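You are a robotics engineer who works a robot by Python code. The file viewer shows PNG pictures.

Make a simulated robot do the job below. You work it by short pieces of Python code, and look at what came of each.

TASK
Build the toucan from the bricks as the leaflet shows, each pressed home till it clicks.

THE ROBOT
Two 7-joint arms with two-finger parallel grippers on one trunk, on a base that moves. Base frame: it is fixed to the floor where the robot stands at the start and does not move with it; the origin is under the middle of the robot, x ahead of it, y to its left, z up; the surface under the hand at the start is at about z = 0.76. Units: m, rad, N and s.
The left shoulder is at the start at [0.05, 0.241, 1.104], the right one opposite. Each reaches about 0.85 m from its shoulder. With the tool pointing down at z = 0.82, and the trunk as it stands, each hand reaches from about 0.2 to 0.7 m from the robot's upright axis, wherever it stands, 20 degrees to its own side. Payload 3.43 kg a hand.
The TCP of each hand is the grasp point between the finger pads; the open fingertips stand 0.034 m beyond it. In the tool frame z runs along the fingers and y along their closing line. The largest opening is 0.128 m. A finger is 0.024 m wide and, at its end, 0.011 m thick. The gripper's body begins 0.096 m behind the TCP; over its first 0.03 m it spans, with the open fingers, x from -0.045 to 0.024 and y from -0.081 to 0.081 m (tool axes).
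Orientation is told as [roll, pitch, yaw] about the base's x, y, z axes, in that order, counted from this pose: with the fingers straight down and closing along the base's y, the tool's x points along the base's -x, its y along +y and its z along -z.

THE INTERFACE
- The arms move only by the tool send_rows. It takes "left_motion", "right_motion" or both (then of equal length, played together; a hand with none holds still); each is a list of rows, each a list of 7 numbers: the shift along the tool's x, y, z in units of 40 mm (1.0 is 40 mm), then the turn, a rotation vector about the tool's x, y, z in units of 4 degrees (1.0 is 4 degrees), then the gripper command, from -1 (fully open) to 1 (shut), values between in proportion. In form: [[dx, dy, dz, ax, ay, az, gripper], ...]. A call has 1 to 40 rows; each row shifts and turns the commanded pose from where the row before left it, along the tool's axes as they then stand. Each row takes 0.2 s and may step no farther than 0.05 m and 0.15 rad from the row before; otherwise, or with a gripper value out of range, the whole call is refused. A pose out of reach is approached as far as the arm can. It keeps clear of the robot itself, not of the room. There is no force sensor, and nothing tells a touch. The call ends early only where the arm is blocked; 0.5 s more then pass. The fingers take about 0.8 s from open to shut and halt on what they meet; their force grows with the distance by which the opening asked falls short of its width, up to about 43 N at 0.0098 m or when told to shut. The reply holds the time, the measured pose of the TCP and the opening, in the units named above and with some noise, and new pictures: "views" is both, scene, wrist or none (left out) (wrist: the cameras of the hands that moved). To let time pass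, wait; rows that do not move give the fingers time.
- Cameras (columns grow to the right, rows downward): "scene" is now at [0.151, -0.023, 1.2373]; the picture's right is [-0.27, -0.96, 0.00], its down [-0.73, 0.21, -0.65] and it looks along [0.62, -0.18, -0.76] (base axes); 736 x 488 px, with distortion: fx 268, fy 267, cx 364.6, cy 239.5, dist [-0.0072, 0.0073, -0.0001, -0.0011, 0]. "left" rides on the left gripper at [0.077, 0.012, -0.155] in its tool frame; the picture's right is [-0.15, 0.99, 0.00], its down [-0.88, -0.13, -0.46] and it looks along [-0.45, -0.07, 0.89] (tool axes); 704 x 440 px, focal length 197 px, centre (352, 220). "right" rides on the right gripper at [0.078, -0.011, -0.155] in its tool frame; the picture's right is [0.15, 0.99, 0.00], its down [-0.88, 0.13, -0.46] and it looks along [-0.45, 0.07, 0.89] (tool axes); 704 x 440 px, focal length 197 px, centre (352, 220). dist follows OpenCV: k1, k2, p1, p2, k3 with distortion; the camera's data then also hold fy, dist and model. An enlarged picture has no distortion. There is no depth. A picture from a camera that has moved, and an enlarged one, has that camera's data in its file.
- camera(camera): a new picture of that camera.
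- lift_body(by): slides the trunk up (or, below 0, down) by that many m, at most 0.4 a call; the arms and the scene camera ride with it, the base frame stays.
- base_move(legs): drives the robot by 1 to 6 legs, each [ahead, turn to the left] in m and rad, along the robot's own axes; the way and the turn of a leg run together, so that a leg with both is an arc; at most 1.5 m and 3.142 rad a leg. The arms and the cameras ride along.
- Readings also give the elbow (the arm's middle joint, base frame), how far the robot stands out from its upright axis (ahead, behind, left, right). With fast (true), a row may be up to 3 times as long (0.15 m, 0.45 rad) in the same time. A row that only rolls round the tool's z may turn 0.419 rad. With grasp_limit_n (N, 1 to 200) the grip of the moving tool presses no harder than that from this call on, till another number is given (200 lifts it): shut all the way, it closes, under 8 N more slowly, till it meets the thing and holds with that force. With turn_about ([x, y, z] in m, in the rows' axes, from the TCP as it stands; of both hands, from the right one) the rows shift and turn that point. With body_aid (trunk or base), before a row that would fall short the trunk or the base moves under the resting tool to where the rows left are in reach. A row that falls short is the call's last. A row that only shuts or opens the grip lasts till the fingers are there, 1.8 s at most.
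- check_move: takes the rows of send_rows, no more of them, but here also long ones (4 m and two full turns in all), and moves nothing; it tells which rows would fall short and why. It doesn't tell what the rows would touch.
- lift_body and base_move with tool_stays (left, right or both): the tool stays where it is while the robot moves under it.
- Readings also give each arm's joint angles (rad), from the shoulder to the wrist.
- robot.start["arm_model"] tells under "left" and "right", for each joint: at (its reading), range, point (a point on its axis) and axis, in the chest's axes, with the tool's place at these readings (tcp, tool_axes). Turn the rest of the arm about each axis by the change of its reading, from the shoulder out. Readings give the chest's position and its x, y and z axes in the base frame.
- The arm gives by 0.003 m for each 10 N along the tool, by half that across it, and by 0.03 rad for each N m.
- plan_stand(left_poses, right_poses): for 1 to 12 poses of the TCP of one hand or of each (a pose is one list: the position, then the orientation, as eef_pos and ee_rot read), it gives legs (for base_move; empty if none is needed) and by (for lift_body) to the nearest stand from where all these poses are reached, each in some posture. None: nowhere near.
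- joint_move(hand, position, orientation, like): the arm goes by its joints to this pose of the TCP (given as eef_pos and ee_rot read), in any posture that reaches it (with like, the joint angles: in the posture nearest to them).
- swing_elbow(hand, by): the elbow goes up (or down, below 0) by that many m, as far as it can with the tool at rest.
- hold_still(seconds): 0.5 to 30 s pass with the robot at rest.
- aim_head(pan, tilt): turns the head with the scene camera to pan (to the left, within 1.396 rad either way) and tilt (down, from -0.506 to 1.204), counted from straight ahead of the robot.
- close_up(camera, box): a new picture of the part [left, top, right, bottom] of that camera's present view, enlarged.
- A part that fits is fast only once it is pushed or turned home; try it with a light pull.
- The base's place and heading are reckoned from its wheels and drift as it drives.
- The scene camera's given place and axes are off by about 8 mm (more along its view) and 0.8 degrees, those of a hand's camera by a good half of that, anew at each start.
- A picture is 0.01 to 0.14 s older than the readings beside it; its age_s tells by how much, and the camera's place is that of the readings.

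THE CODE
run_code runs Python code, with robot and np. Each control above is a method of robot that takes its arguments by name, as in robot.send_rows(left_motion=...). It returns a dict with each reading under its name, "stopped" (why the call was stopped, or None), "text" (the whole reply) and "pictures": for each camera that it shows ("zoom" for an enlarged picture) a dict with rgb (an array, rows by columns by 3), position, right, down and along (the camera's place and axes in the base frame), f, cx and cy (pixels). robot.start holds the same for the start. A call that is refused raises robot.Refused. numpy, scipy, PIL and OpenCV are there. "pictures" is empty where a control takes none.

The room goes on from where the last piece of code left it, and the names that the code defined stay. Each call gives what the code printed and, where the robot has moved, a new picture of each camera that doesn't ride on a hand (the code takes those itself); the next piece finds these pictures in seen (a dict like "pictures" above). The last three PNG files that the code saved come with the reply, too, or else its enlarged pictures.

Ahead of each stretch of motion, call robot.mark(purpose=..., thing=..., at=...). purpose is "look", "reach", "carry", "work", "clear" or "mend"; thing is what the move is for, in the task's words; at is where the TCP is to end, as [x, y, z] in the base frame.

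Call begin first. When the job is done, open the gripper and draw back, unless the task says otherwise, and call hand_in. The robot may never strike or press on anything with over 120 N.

Request:
begin()

```text
The code runs in /workdir/runs/start0.
t: 0.0
left_eef_pos: [0.4401, 0.02, 1.0776]
left_ee_rot: [-0.002, -0.001, 0.002]
left_opening: 0.1281
left_joint angles: [2.058, 0.22, -1.562, 1.391, -1.119, 1.761, -1.923]
left_elbow: [0.3219, 0.2878, 1.2454]
right_eef_pos: [0.3563, -0.3452, 0.9829]
right_ee_rot: [0.001, 0.0, -0.001]
right_opening: 0.1279
right_joint angles: [-0.305, 2.016, 0.494, 2.079, -1.127, 1.496, -2.473]
right_elbow: [0.1112, -0.5169, 1.2312]
trunk travel left (down, up): [-0.275, 0.126]
robot x, y, heading: [-0.0013, -0.0022, 0.005]
stands out: [0.485, 0.28, 0.347, 0.59]
chest position: [0.0003, 0.0004, 1.1043]
chest axes: [[1.0, 0.0, 0.0], [0.0, 1.0, 0.0], [0.0, 0.0, 1.0]]
head pan, tilt: [-0.278, 0.864]
at 0 s; pictures: scene
```

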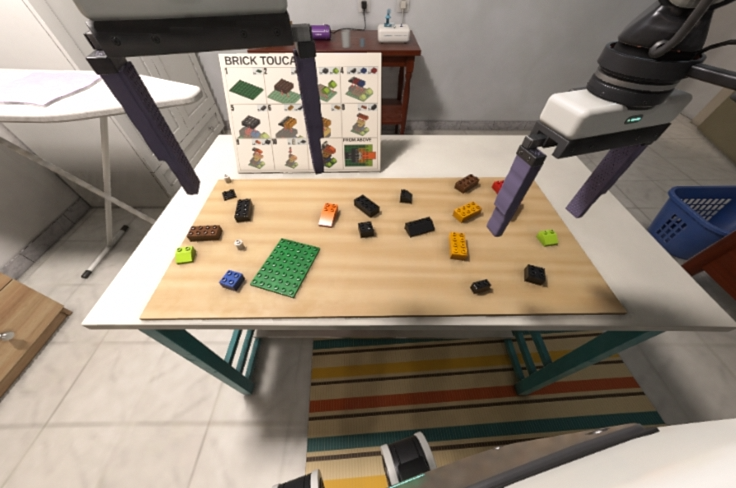

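```python
import numpy as np
from PIL import Image
print(robot.start.keys())
print(robot.start['text'])
p=robot.start['pictures']['scene']
print({k:v for k,v in p.items() if k!='rgb'})
r=robot.close_up(camera='scene',box=[215,45,395,180])
Image.fromarray(r['pictures']['zoom']['rgb']).save('a.png')
print({k:v for k,v in r['pictures']['zoom'].items() if k!='rgb'}, r['pictures']['zoom']['rgb'].shape)
r=robot.camera(camera='left'); Image.fromarray(r['pictures']['left']['rgb']).save('b.png')
r=robot.camera(camera='right'); Image.fromarray(r['pictures']['right']['rgb']).save('c.png')
```

```text
dict_keys(['stopped', 'text', 't', 'left_eef_pos', 'left_ee_rot', 'left_opening', 'left_joint angles', 'left_elbow', 'right_eef_pos', 'right_ee_rot', 'right_opening', 'right_joint angles', 'right_elbow', 'trunk travel left (down, up)', 'robot x, y, heading', 'stands out', 'chest position', 'chest axes', 'head pan, tilt', 'pictures', 'arm_model'])
t: 0.0
left_eef_pos: [0.4401, 0.02, 1.0776]
left_ee_rot: [-0.002, -0.001, 0.002]
left_opening: 0.1281
left_joint angles: [2.058, 0.22, -1.562, 1.391, -1.119, 1.761, -1.923]
left_elbow: [0.3219, 0.2878, 1.2454]
right_eef_pos: [0.3563, -0.3452, 0.9829]
right_ee_rot: [0.001, 0.0, -0.001]
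right_opening: 0.1279
right_joint angles: [-0.305, 2.016, 0.494, 2.079, -1.127, 1.496, -2.473]
right_elbow: [0.1112, -0.5169, 1.2312]
trunk travel left (down, up): [-0.275, 0.126]
robot x, y, heading: [-0.0013, -0.0022, 0.005]
stands out: [0.485, 0.28, 0.347, 0.59]
chest position: [0.0003, 0.0004, 1.1043]
chest axes: [[1.0, 0.0, 0.0], [0.0, 1.0, 0.0], [0.0, 0.0, 1.0]]
head pan, tilt: [-0.278, 0.864]
{'position': array([ 0.151 , -0.023 ,  1.2373]), 'right': array([-0.2734, -0.9619,  0.    ]), 'down': array([-0.7319,  0.208 , -0.6489]), 'along': array([ 0.6241, -0.1774, -0.7609]), 'f': 268.0, 'cx': 364.6, 'cy': 239.5, 'fy': 267.0, 'dist': array([-0.0072,  0.0073, -0.0001, -0.0011,  0.    ]), 'model': 'radial', 'age_s': 0.024}
{'position': array([ 0.151 , -0.023 ,  1.2373]), 'right': array([-0.2734, -0.9619,  0.    ]), 'down': array([-0.7319,  0.208 , -0.6489]), 'along': array([ 0.6241, -0.1774, -0.7609]), 'f': 959.4, 'cx': 580.7, 'cy': 700.0, 'age_s': 0.024} (486, 736, 3)
at 0 s; pictures: a.png, b.png, c.png
```

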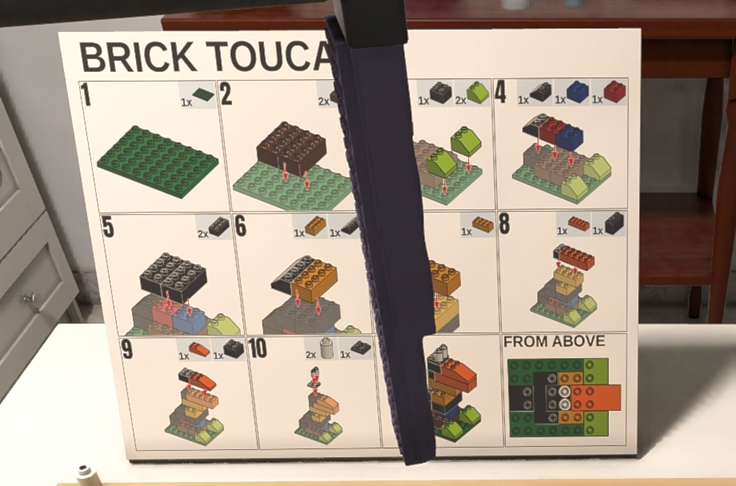

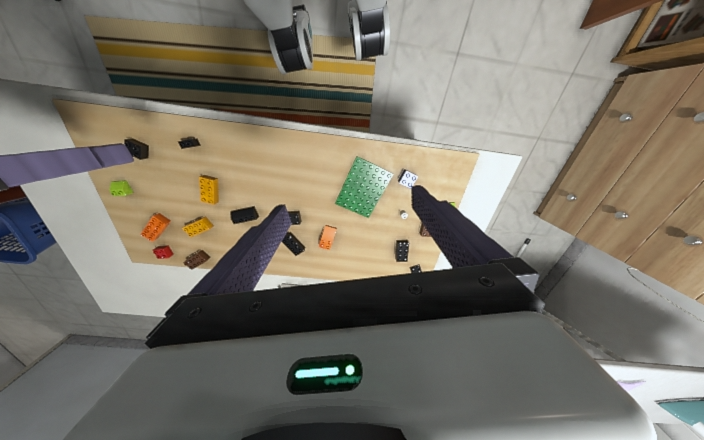

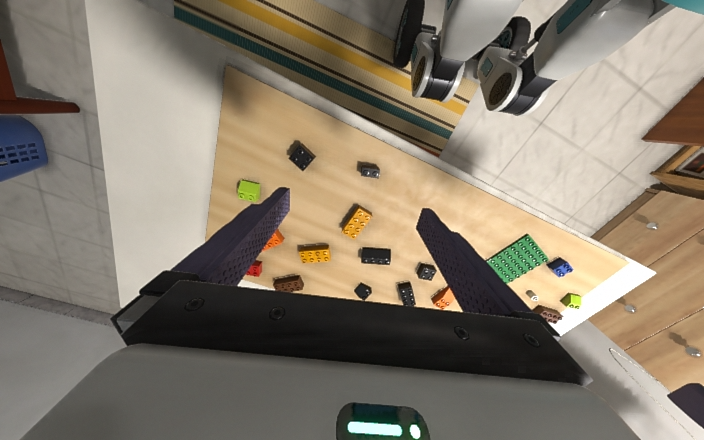

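```python
def zoom(cam,box,name=None,scale=1):
    r=robot.close_up(camera=cam,box=[int(b) for b in box])
    p=r['pictures']['zoom']
    if name:
        im=Image.fromarray(p['rgb'])
        if scale!=1: im=im.resize((int(im.width*scale),int(im.height*scale)),Image.LANCZOS)
        im.save(name)
    return p
p=zoom('scene',[222,62,312,118],'a.png',1.6); print(p['f'],p['rgb'].shape)
p=zoom('scene',[222,98,312,175],'b.png',1.6); print(p['f'],p['rgb'].shape)
p=zoom('scene',[310,62,390,175],'c.png',1.6); print(p['f'],p['rgb'].shape)
```

```text
2192.1 (486, 736, 3)
1683.4 (486, 736, 3)
1145.9 (486, 736, 3)
at 0 s; pictures: a.png, b.png, c.png
```

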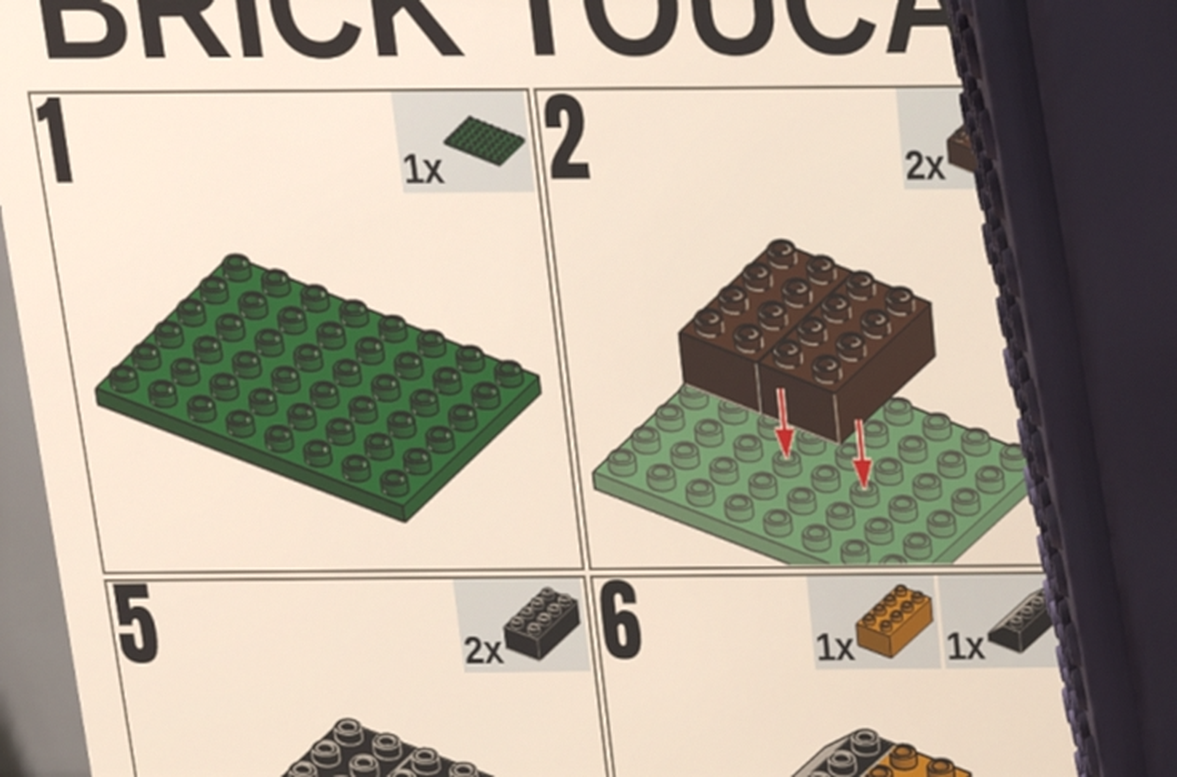

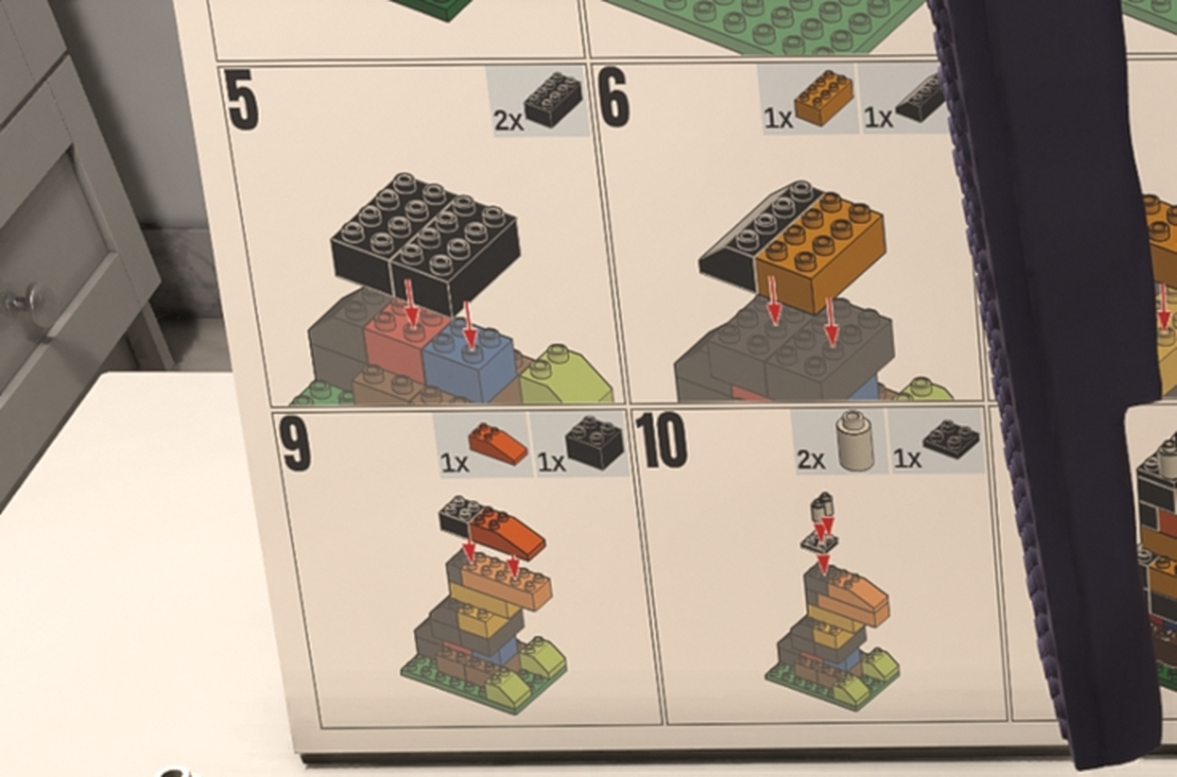

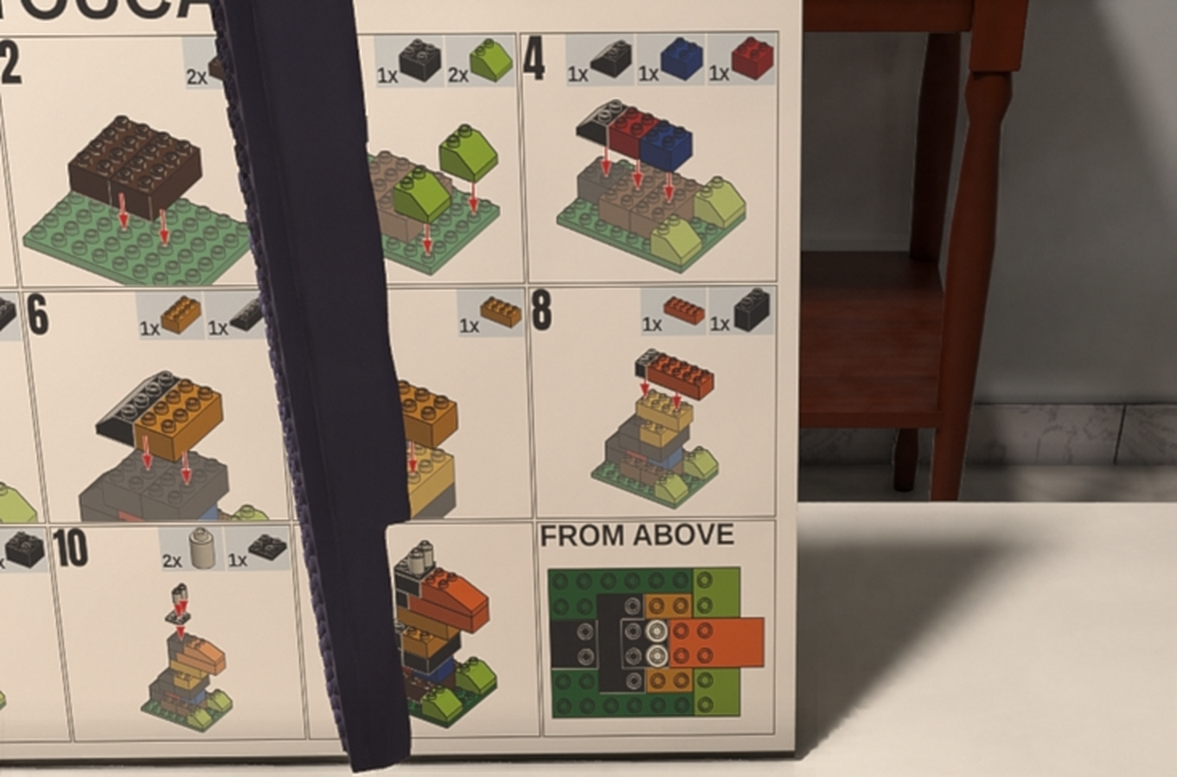

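```python
Z={}
Z['L']=zoom('scene',[165,165,335,305],'a.png',1.8)
Z['M']=zoom('scene',[300,165,470,280],'b.png',1.8)
Z['R']=zoom('scene',[430,165,600,305],'c.png',1.8)
for k in Z: print(Z[k]['f'],Z[k]['cx'],Z[k]['cy'])
```

```text
927.2 764.1 258.7
1127.1 281.4 315.1
925.0 -153.0 258.6
at 0 s; pictures: a.png, b.png, c.png
```

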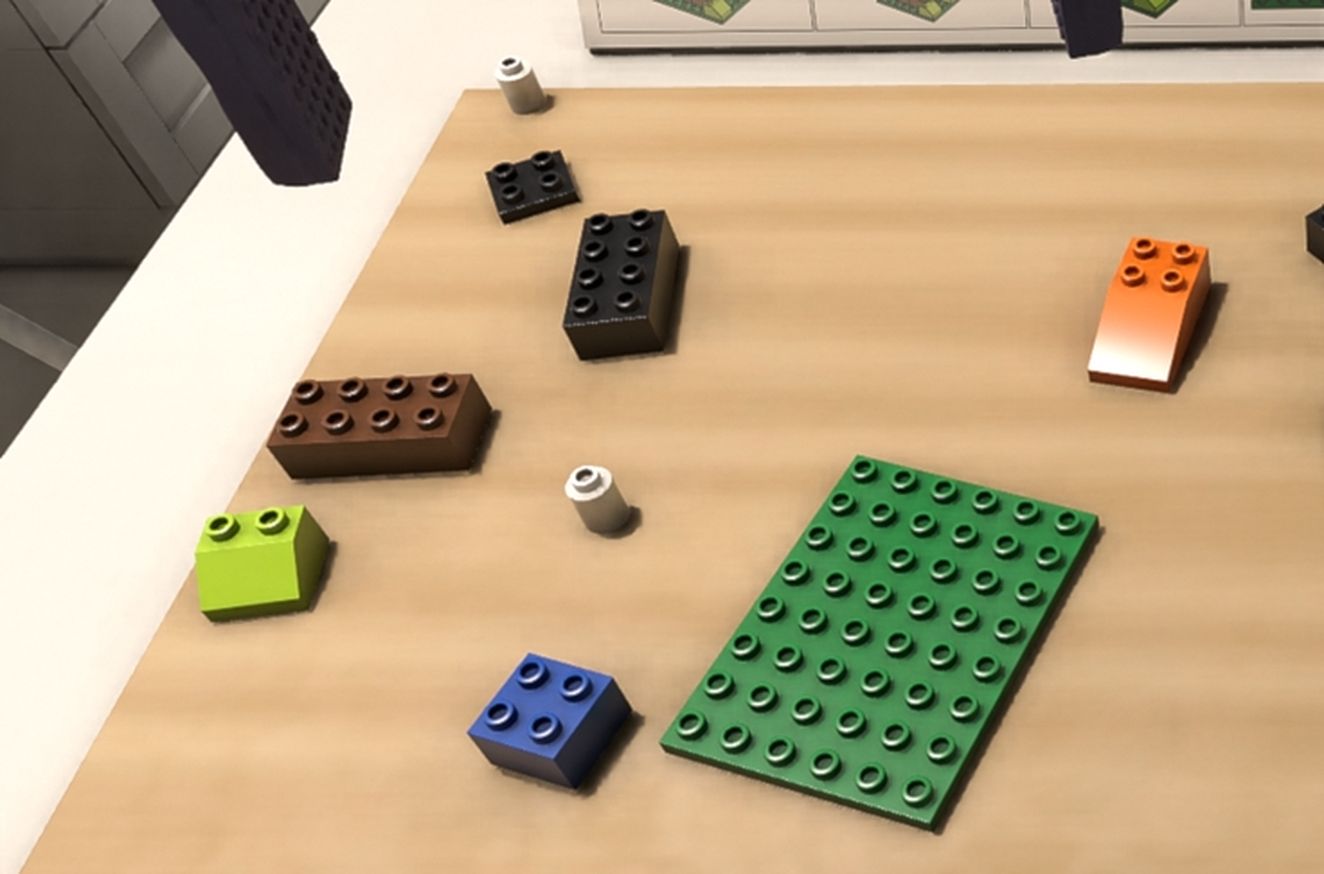

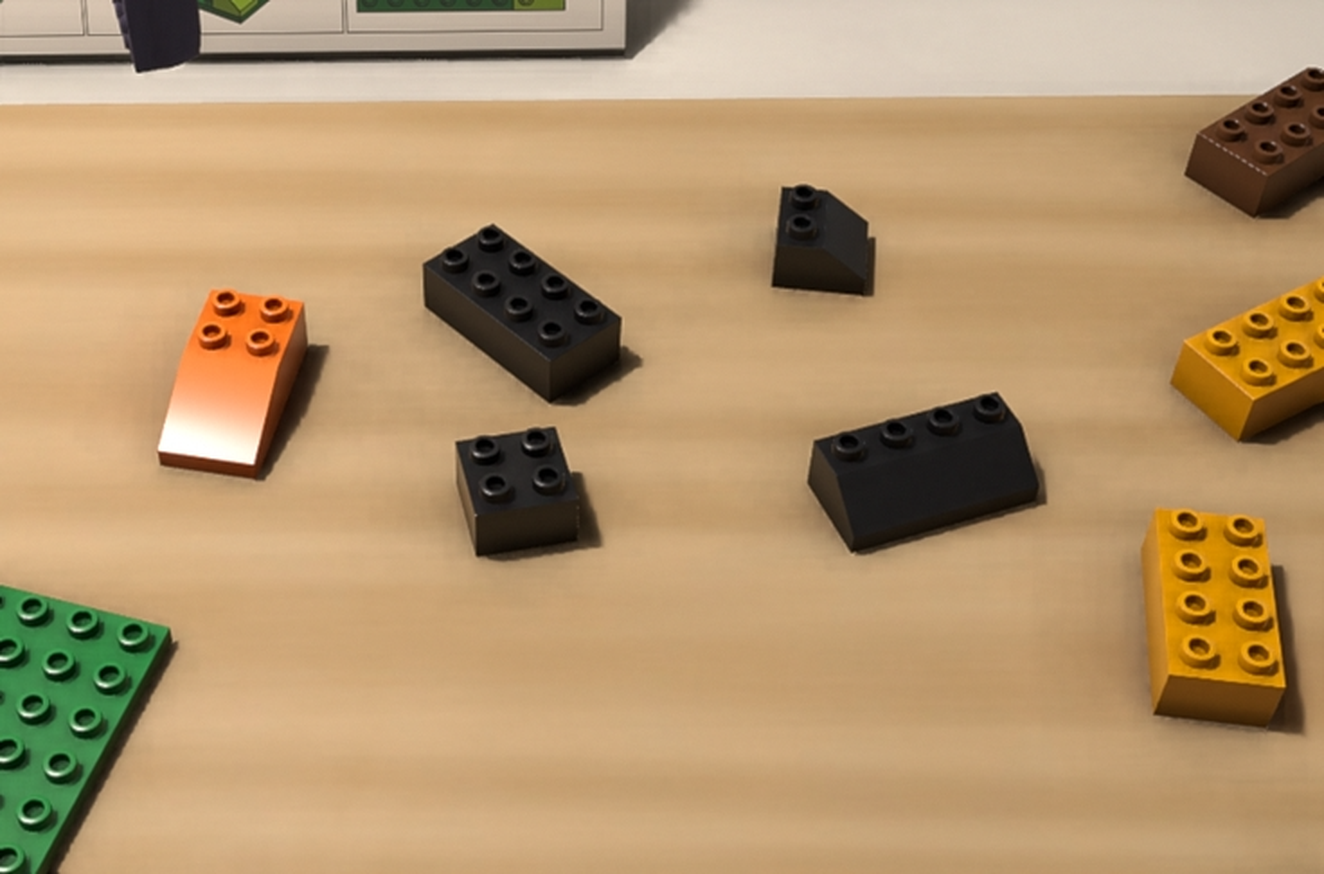

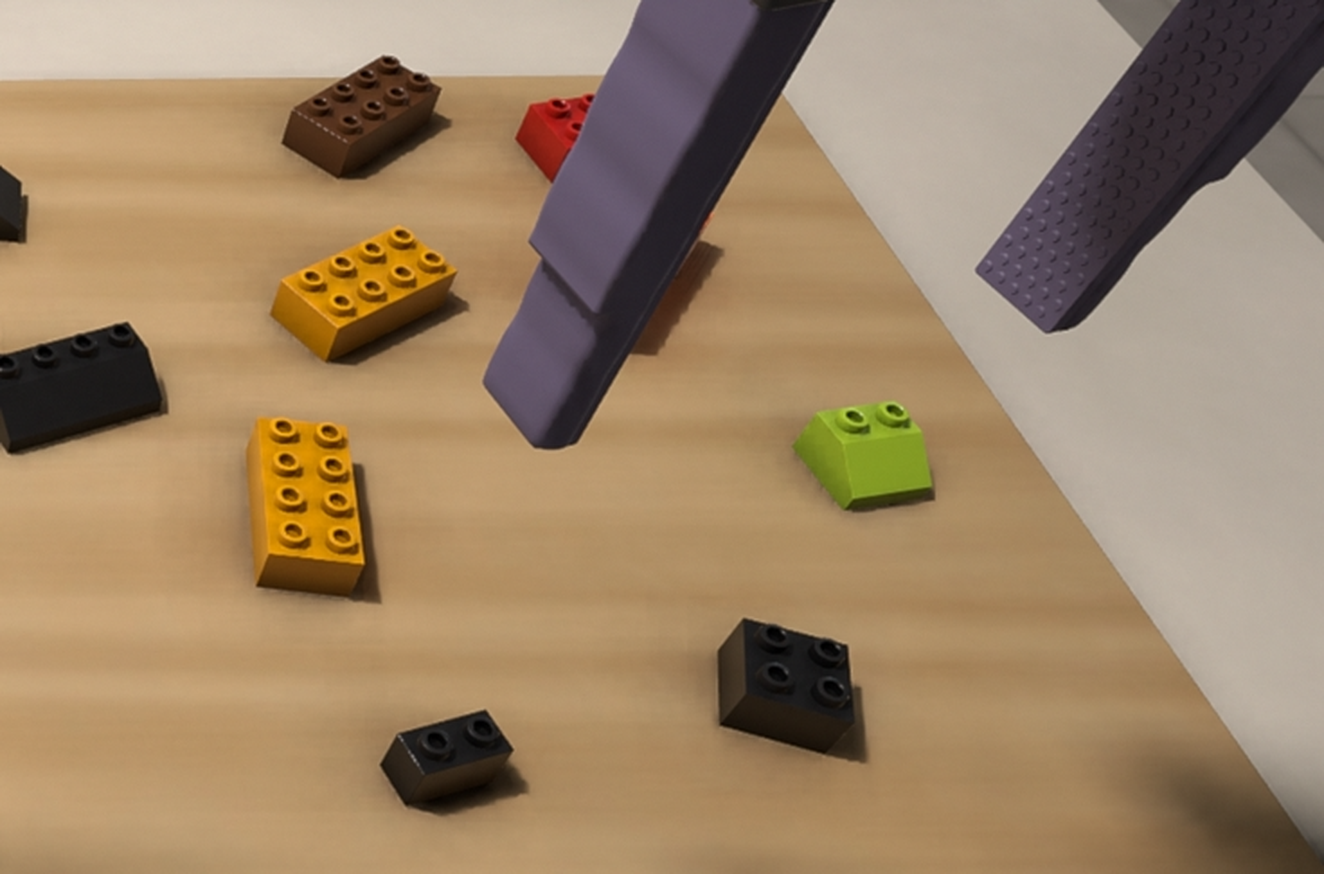

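```python
import time
def zoomc(cam,cx,cy,w,name=None,scale=1):
    h=w*0.66 if cam=='scene' else w*0.625
    return zoom(cam,[round(cx-w/2),round(cy-h/2),round(cx+w/2),round(cy+h/2)],name,scale)
p=zoomc('scene',360,85,60,'a.png',1.8);print(p['f'])
p=zoomc('scene',360,120,60,'b.png',1.8)
p=zoomc('scene',352,154,60,'c.png',1.8)
print(robot.start['arm_model'])
```

```text
3235.8
{'left': {'at': [2.05739, 0.21991, -1.56155, 1.3905, -1.11945, 1.76139, -1.9237], 'range': [[-1.15192, 2.96706], [-0.40143, 2.56563], [-2.56563, 2.56563], [0.03491, 2.51327], [-2.86234, 2.86234], [-2.00713, 2.00713], [-3.00197, 3.00197]], 'point': [[0.05, 0.1767, 0.0], [0.05, 0.2411, 0.0], [0.1302, 0.2614, 0.0424], [0.3212, 0.2892, 0.1437], [0.3701, 0.2086, 0.1705], [0.4395, 0.0208, 0.2093], [0.4396, 0.0207, 0.1543]], 'axis': [[0.0, -1.0, 0.0], [-0.4676, 0.0, 0.8839], [-0.8626, -0.2181, -0.4564], [0.4694, -0.0091, -0.8829], [-0.3401, 0.9209, -0.1903], [0.938, 0.3466, 0.0011], [-0.0013, 0.0005, 1.0]], 'slides': [False, False, False, False, False, False, False], 'tcp': [0.4398, 0.0206, -0.0267], 'tool_axes': [[-1.0, -0.001, -0.0013], [-0.001, 1.0, -0.0005], [0.0013, -0.0005, -1.0]]}, 'right': {'at': [-0.30596, 2.01533, 0.49463, 2.07869, -1.12766, 1.49645, -2.47243], 'range': [[-1.15192, 2.96706], [-0.40143, 2.56563], [-2.56563, 2.56563], [0.03491, 2.51327], [-2.86234, 2.86234], [-2.00713, 2.00713], [-3.00197, 3.00197]], 'point': [[0.05, -0.1768, 0.0], [0.05, -0.2412, 0.0], [0.062, -0.3251, 0.0381], [0.1095, -0.5169, 0.13], [0.1964, -0.4715, 0.1314], [0.3561, -0.3455, 0.1164], [0.3562, -0.3455, 0.0614]], 'axis': [[0.0, -1.0, 0.0], [-0.9536, 0.0, 0.3012], [0.1295, -0.9028, 0.41], [-0.2134, 0.3784, 0.9007], [0.7832, 0.6174, -0.0739], [-0.6191, 0.7853, -0.0006], [0.0006, -0.0002, -1.0]], 'slides': [False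, False, False, False, False, False, False], 'tcp': [0.3563, -0.3456, -0.1196], 'tool_axes': [[-1.0, 0.0016, -0.0006], [0.0016, 1.0, -0.0002], [0.0006, -0.0002, -1.0]]}}
at 0 s; pictures: a.png, b.png, c.png
```

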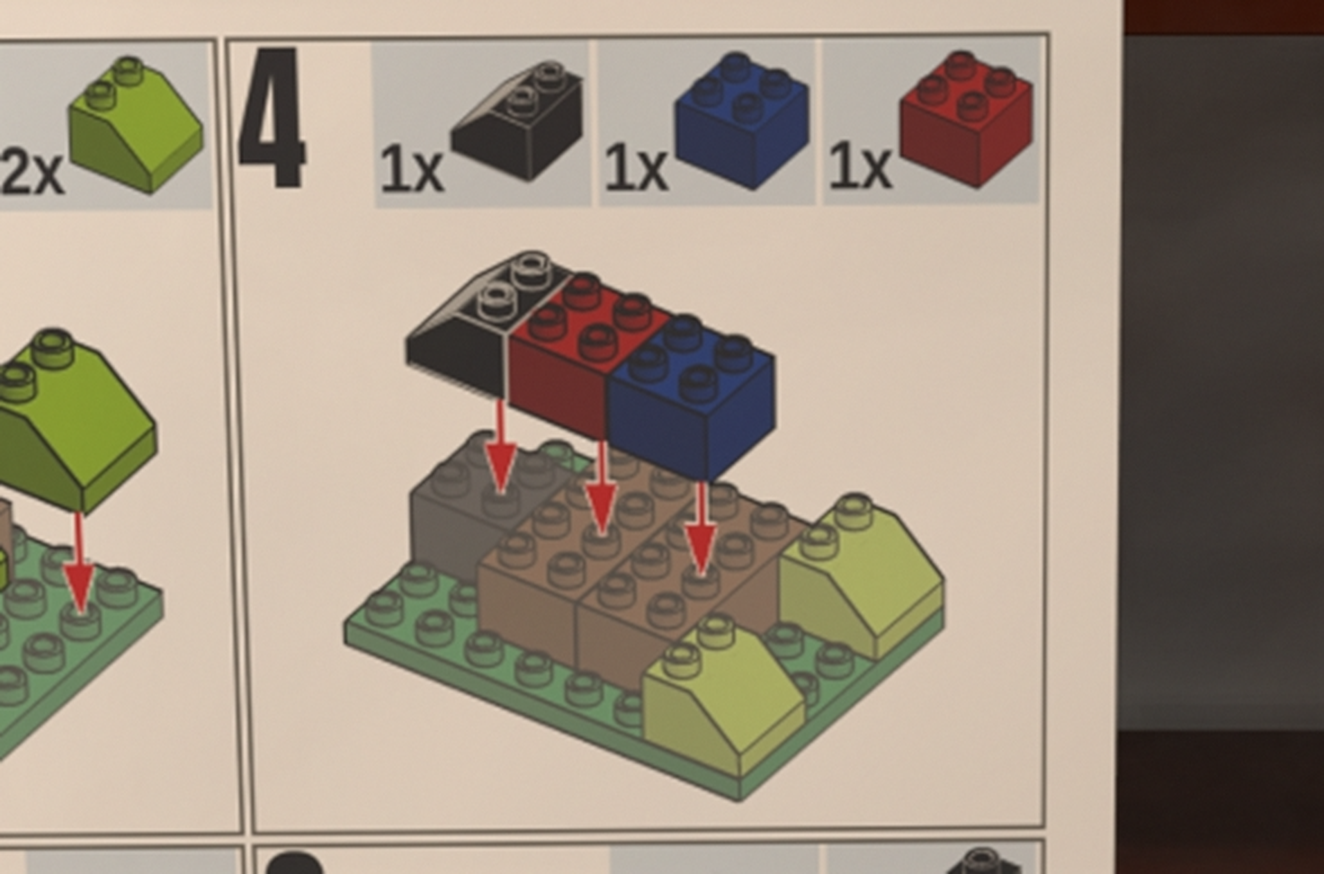

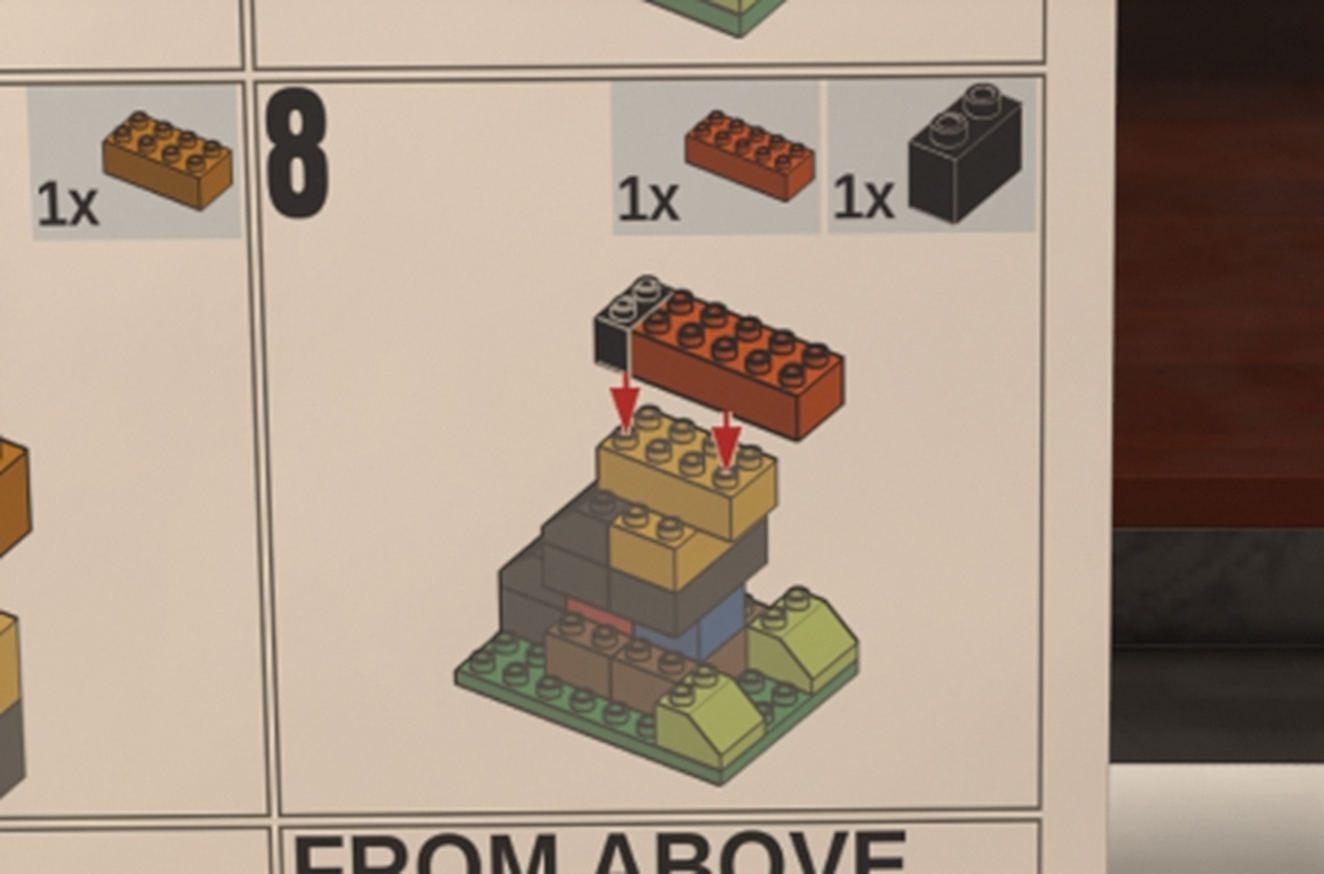

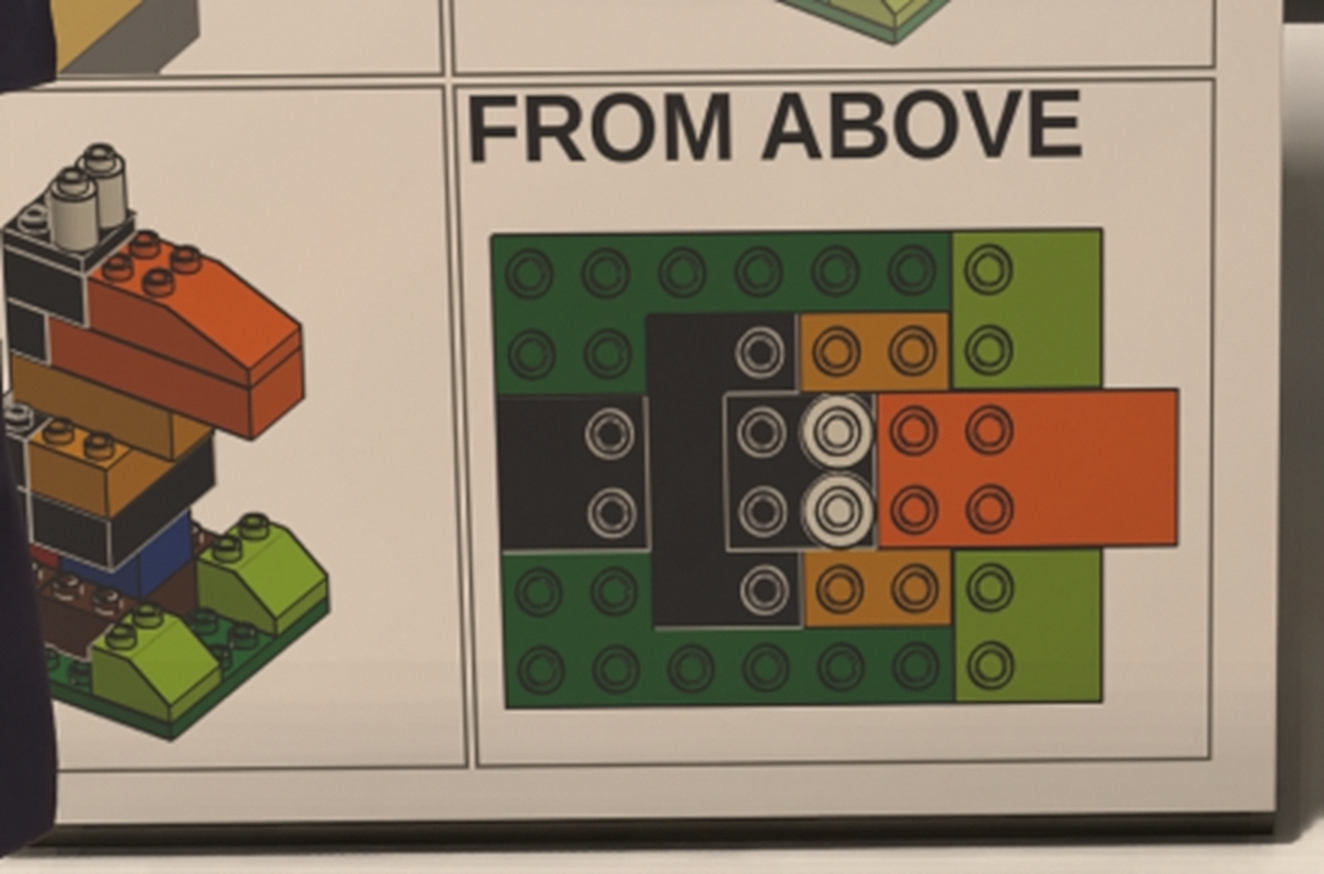

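```python
import cv2
from scipy.spatial.transform import Rotation as Rot
from scipy.optimize import least_squares
def camR(p): 
    R=np.array([p['right'],p['down'],p['along']]).T
    u,s,vt=np.linalg.svd(R); return u@vt
def ray(p,u,v):
    d=camR(p)@np.array([(u-p['cx'])/p['f'],(v-p['cy'])/p.get('fy',p['f']),1]); return d/np.linalg.norm(d)
def hit(p,u,v,z):
    d=ray(p,u,v); o=np.array(p['position']); return o+d*(z-o[2])/d[2]
s=1.8
pl=[(863,468),(1066,519),(917,790),(689,722)]
for z in (0.76,0.77,0.78):
    q=[hit(Z['L'],u/s,v/s,z) for u,v in pl]
    print(z,np.round(q,4).tolist(),[round(np.linalg.norm(q[i]-q[(i+1)%4]),4) for i in range(4)])
a=zoomc('scene',286,267,122,'a.png',1.8)
b=zoomc('left',364,187,117,'b.png',1.8)
c=zoomc('right',520,258,117,'c.png',1.8)
print(a['f'],b['f'],c['f'])
PL0=dict(scene=a,left=b,right=c)
```

```text
0.76 [[0.594, 0.0511, 0.76], [0.5488, -0.0184, 0.76], [0.4507, 0.0454, 0.76], [0.4972, 0.1157, 0.76]] [np.float64(0.0829), np.float64(0.117), np.float64(0.0843), np.float64(0.1164)]
0.77 [[0.5847, 0.0495, 0.77], [0.5405, -0.0185, 0.77], [0.4444, 0.044, 0.77], [0.4899, 0.1128, 0.77]] [np.float64(0.0811), np.float64(0.1146), np.float64(0.0825), np.float64(0.114)]
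0.78 [[0.5754, 0.0479, 0.78], [0.5321, -0.0186, 0.78], [0.4382, 0.0426, 0.78], [0.4827, 0.1099, 0.78]] [np.float64(0.0794), np.float64(0.1121), np.float64(0.0807), np.float64(0.1115)]
1617.7 1173.0 1173.0
at 0 s; pictures: a.png, b.png, c.png
```

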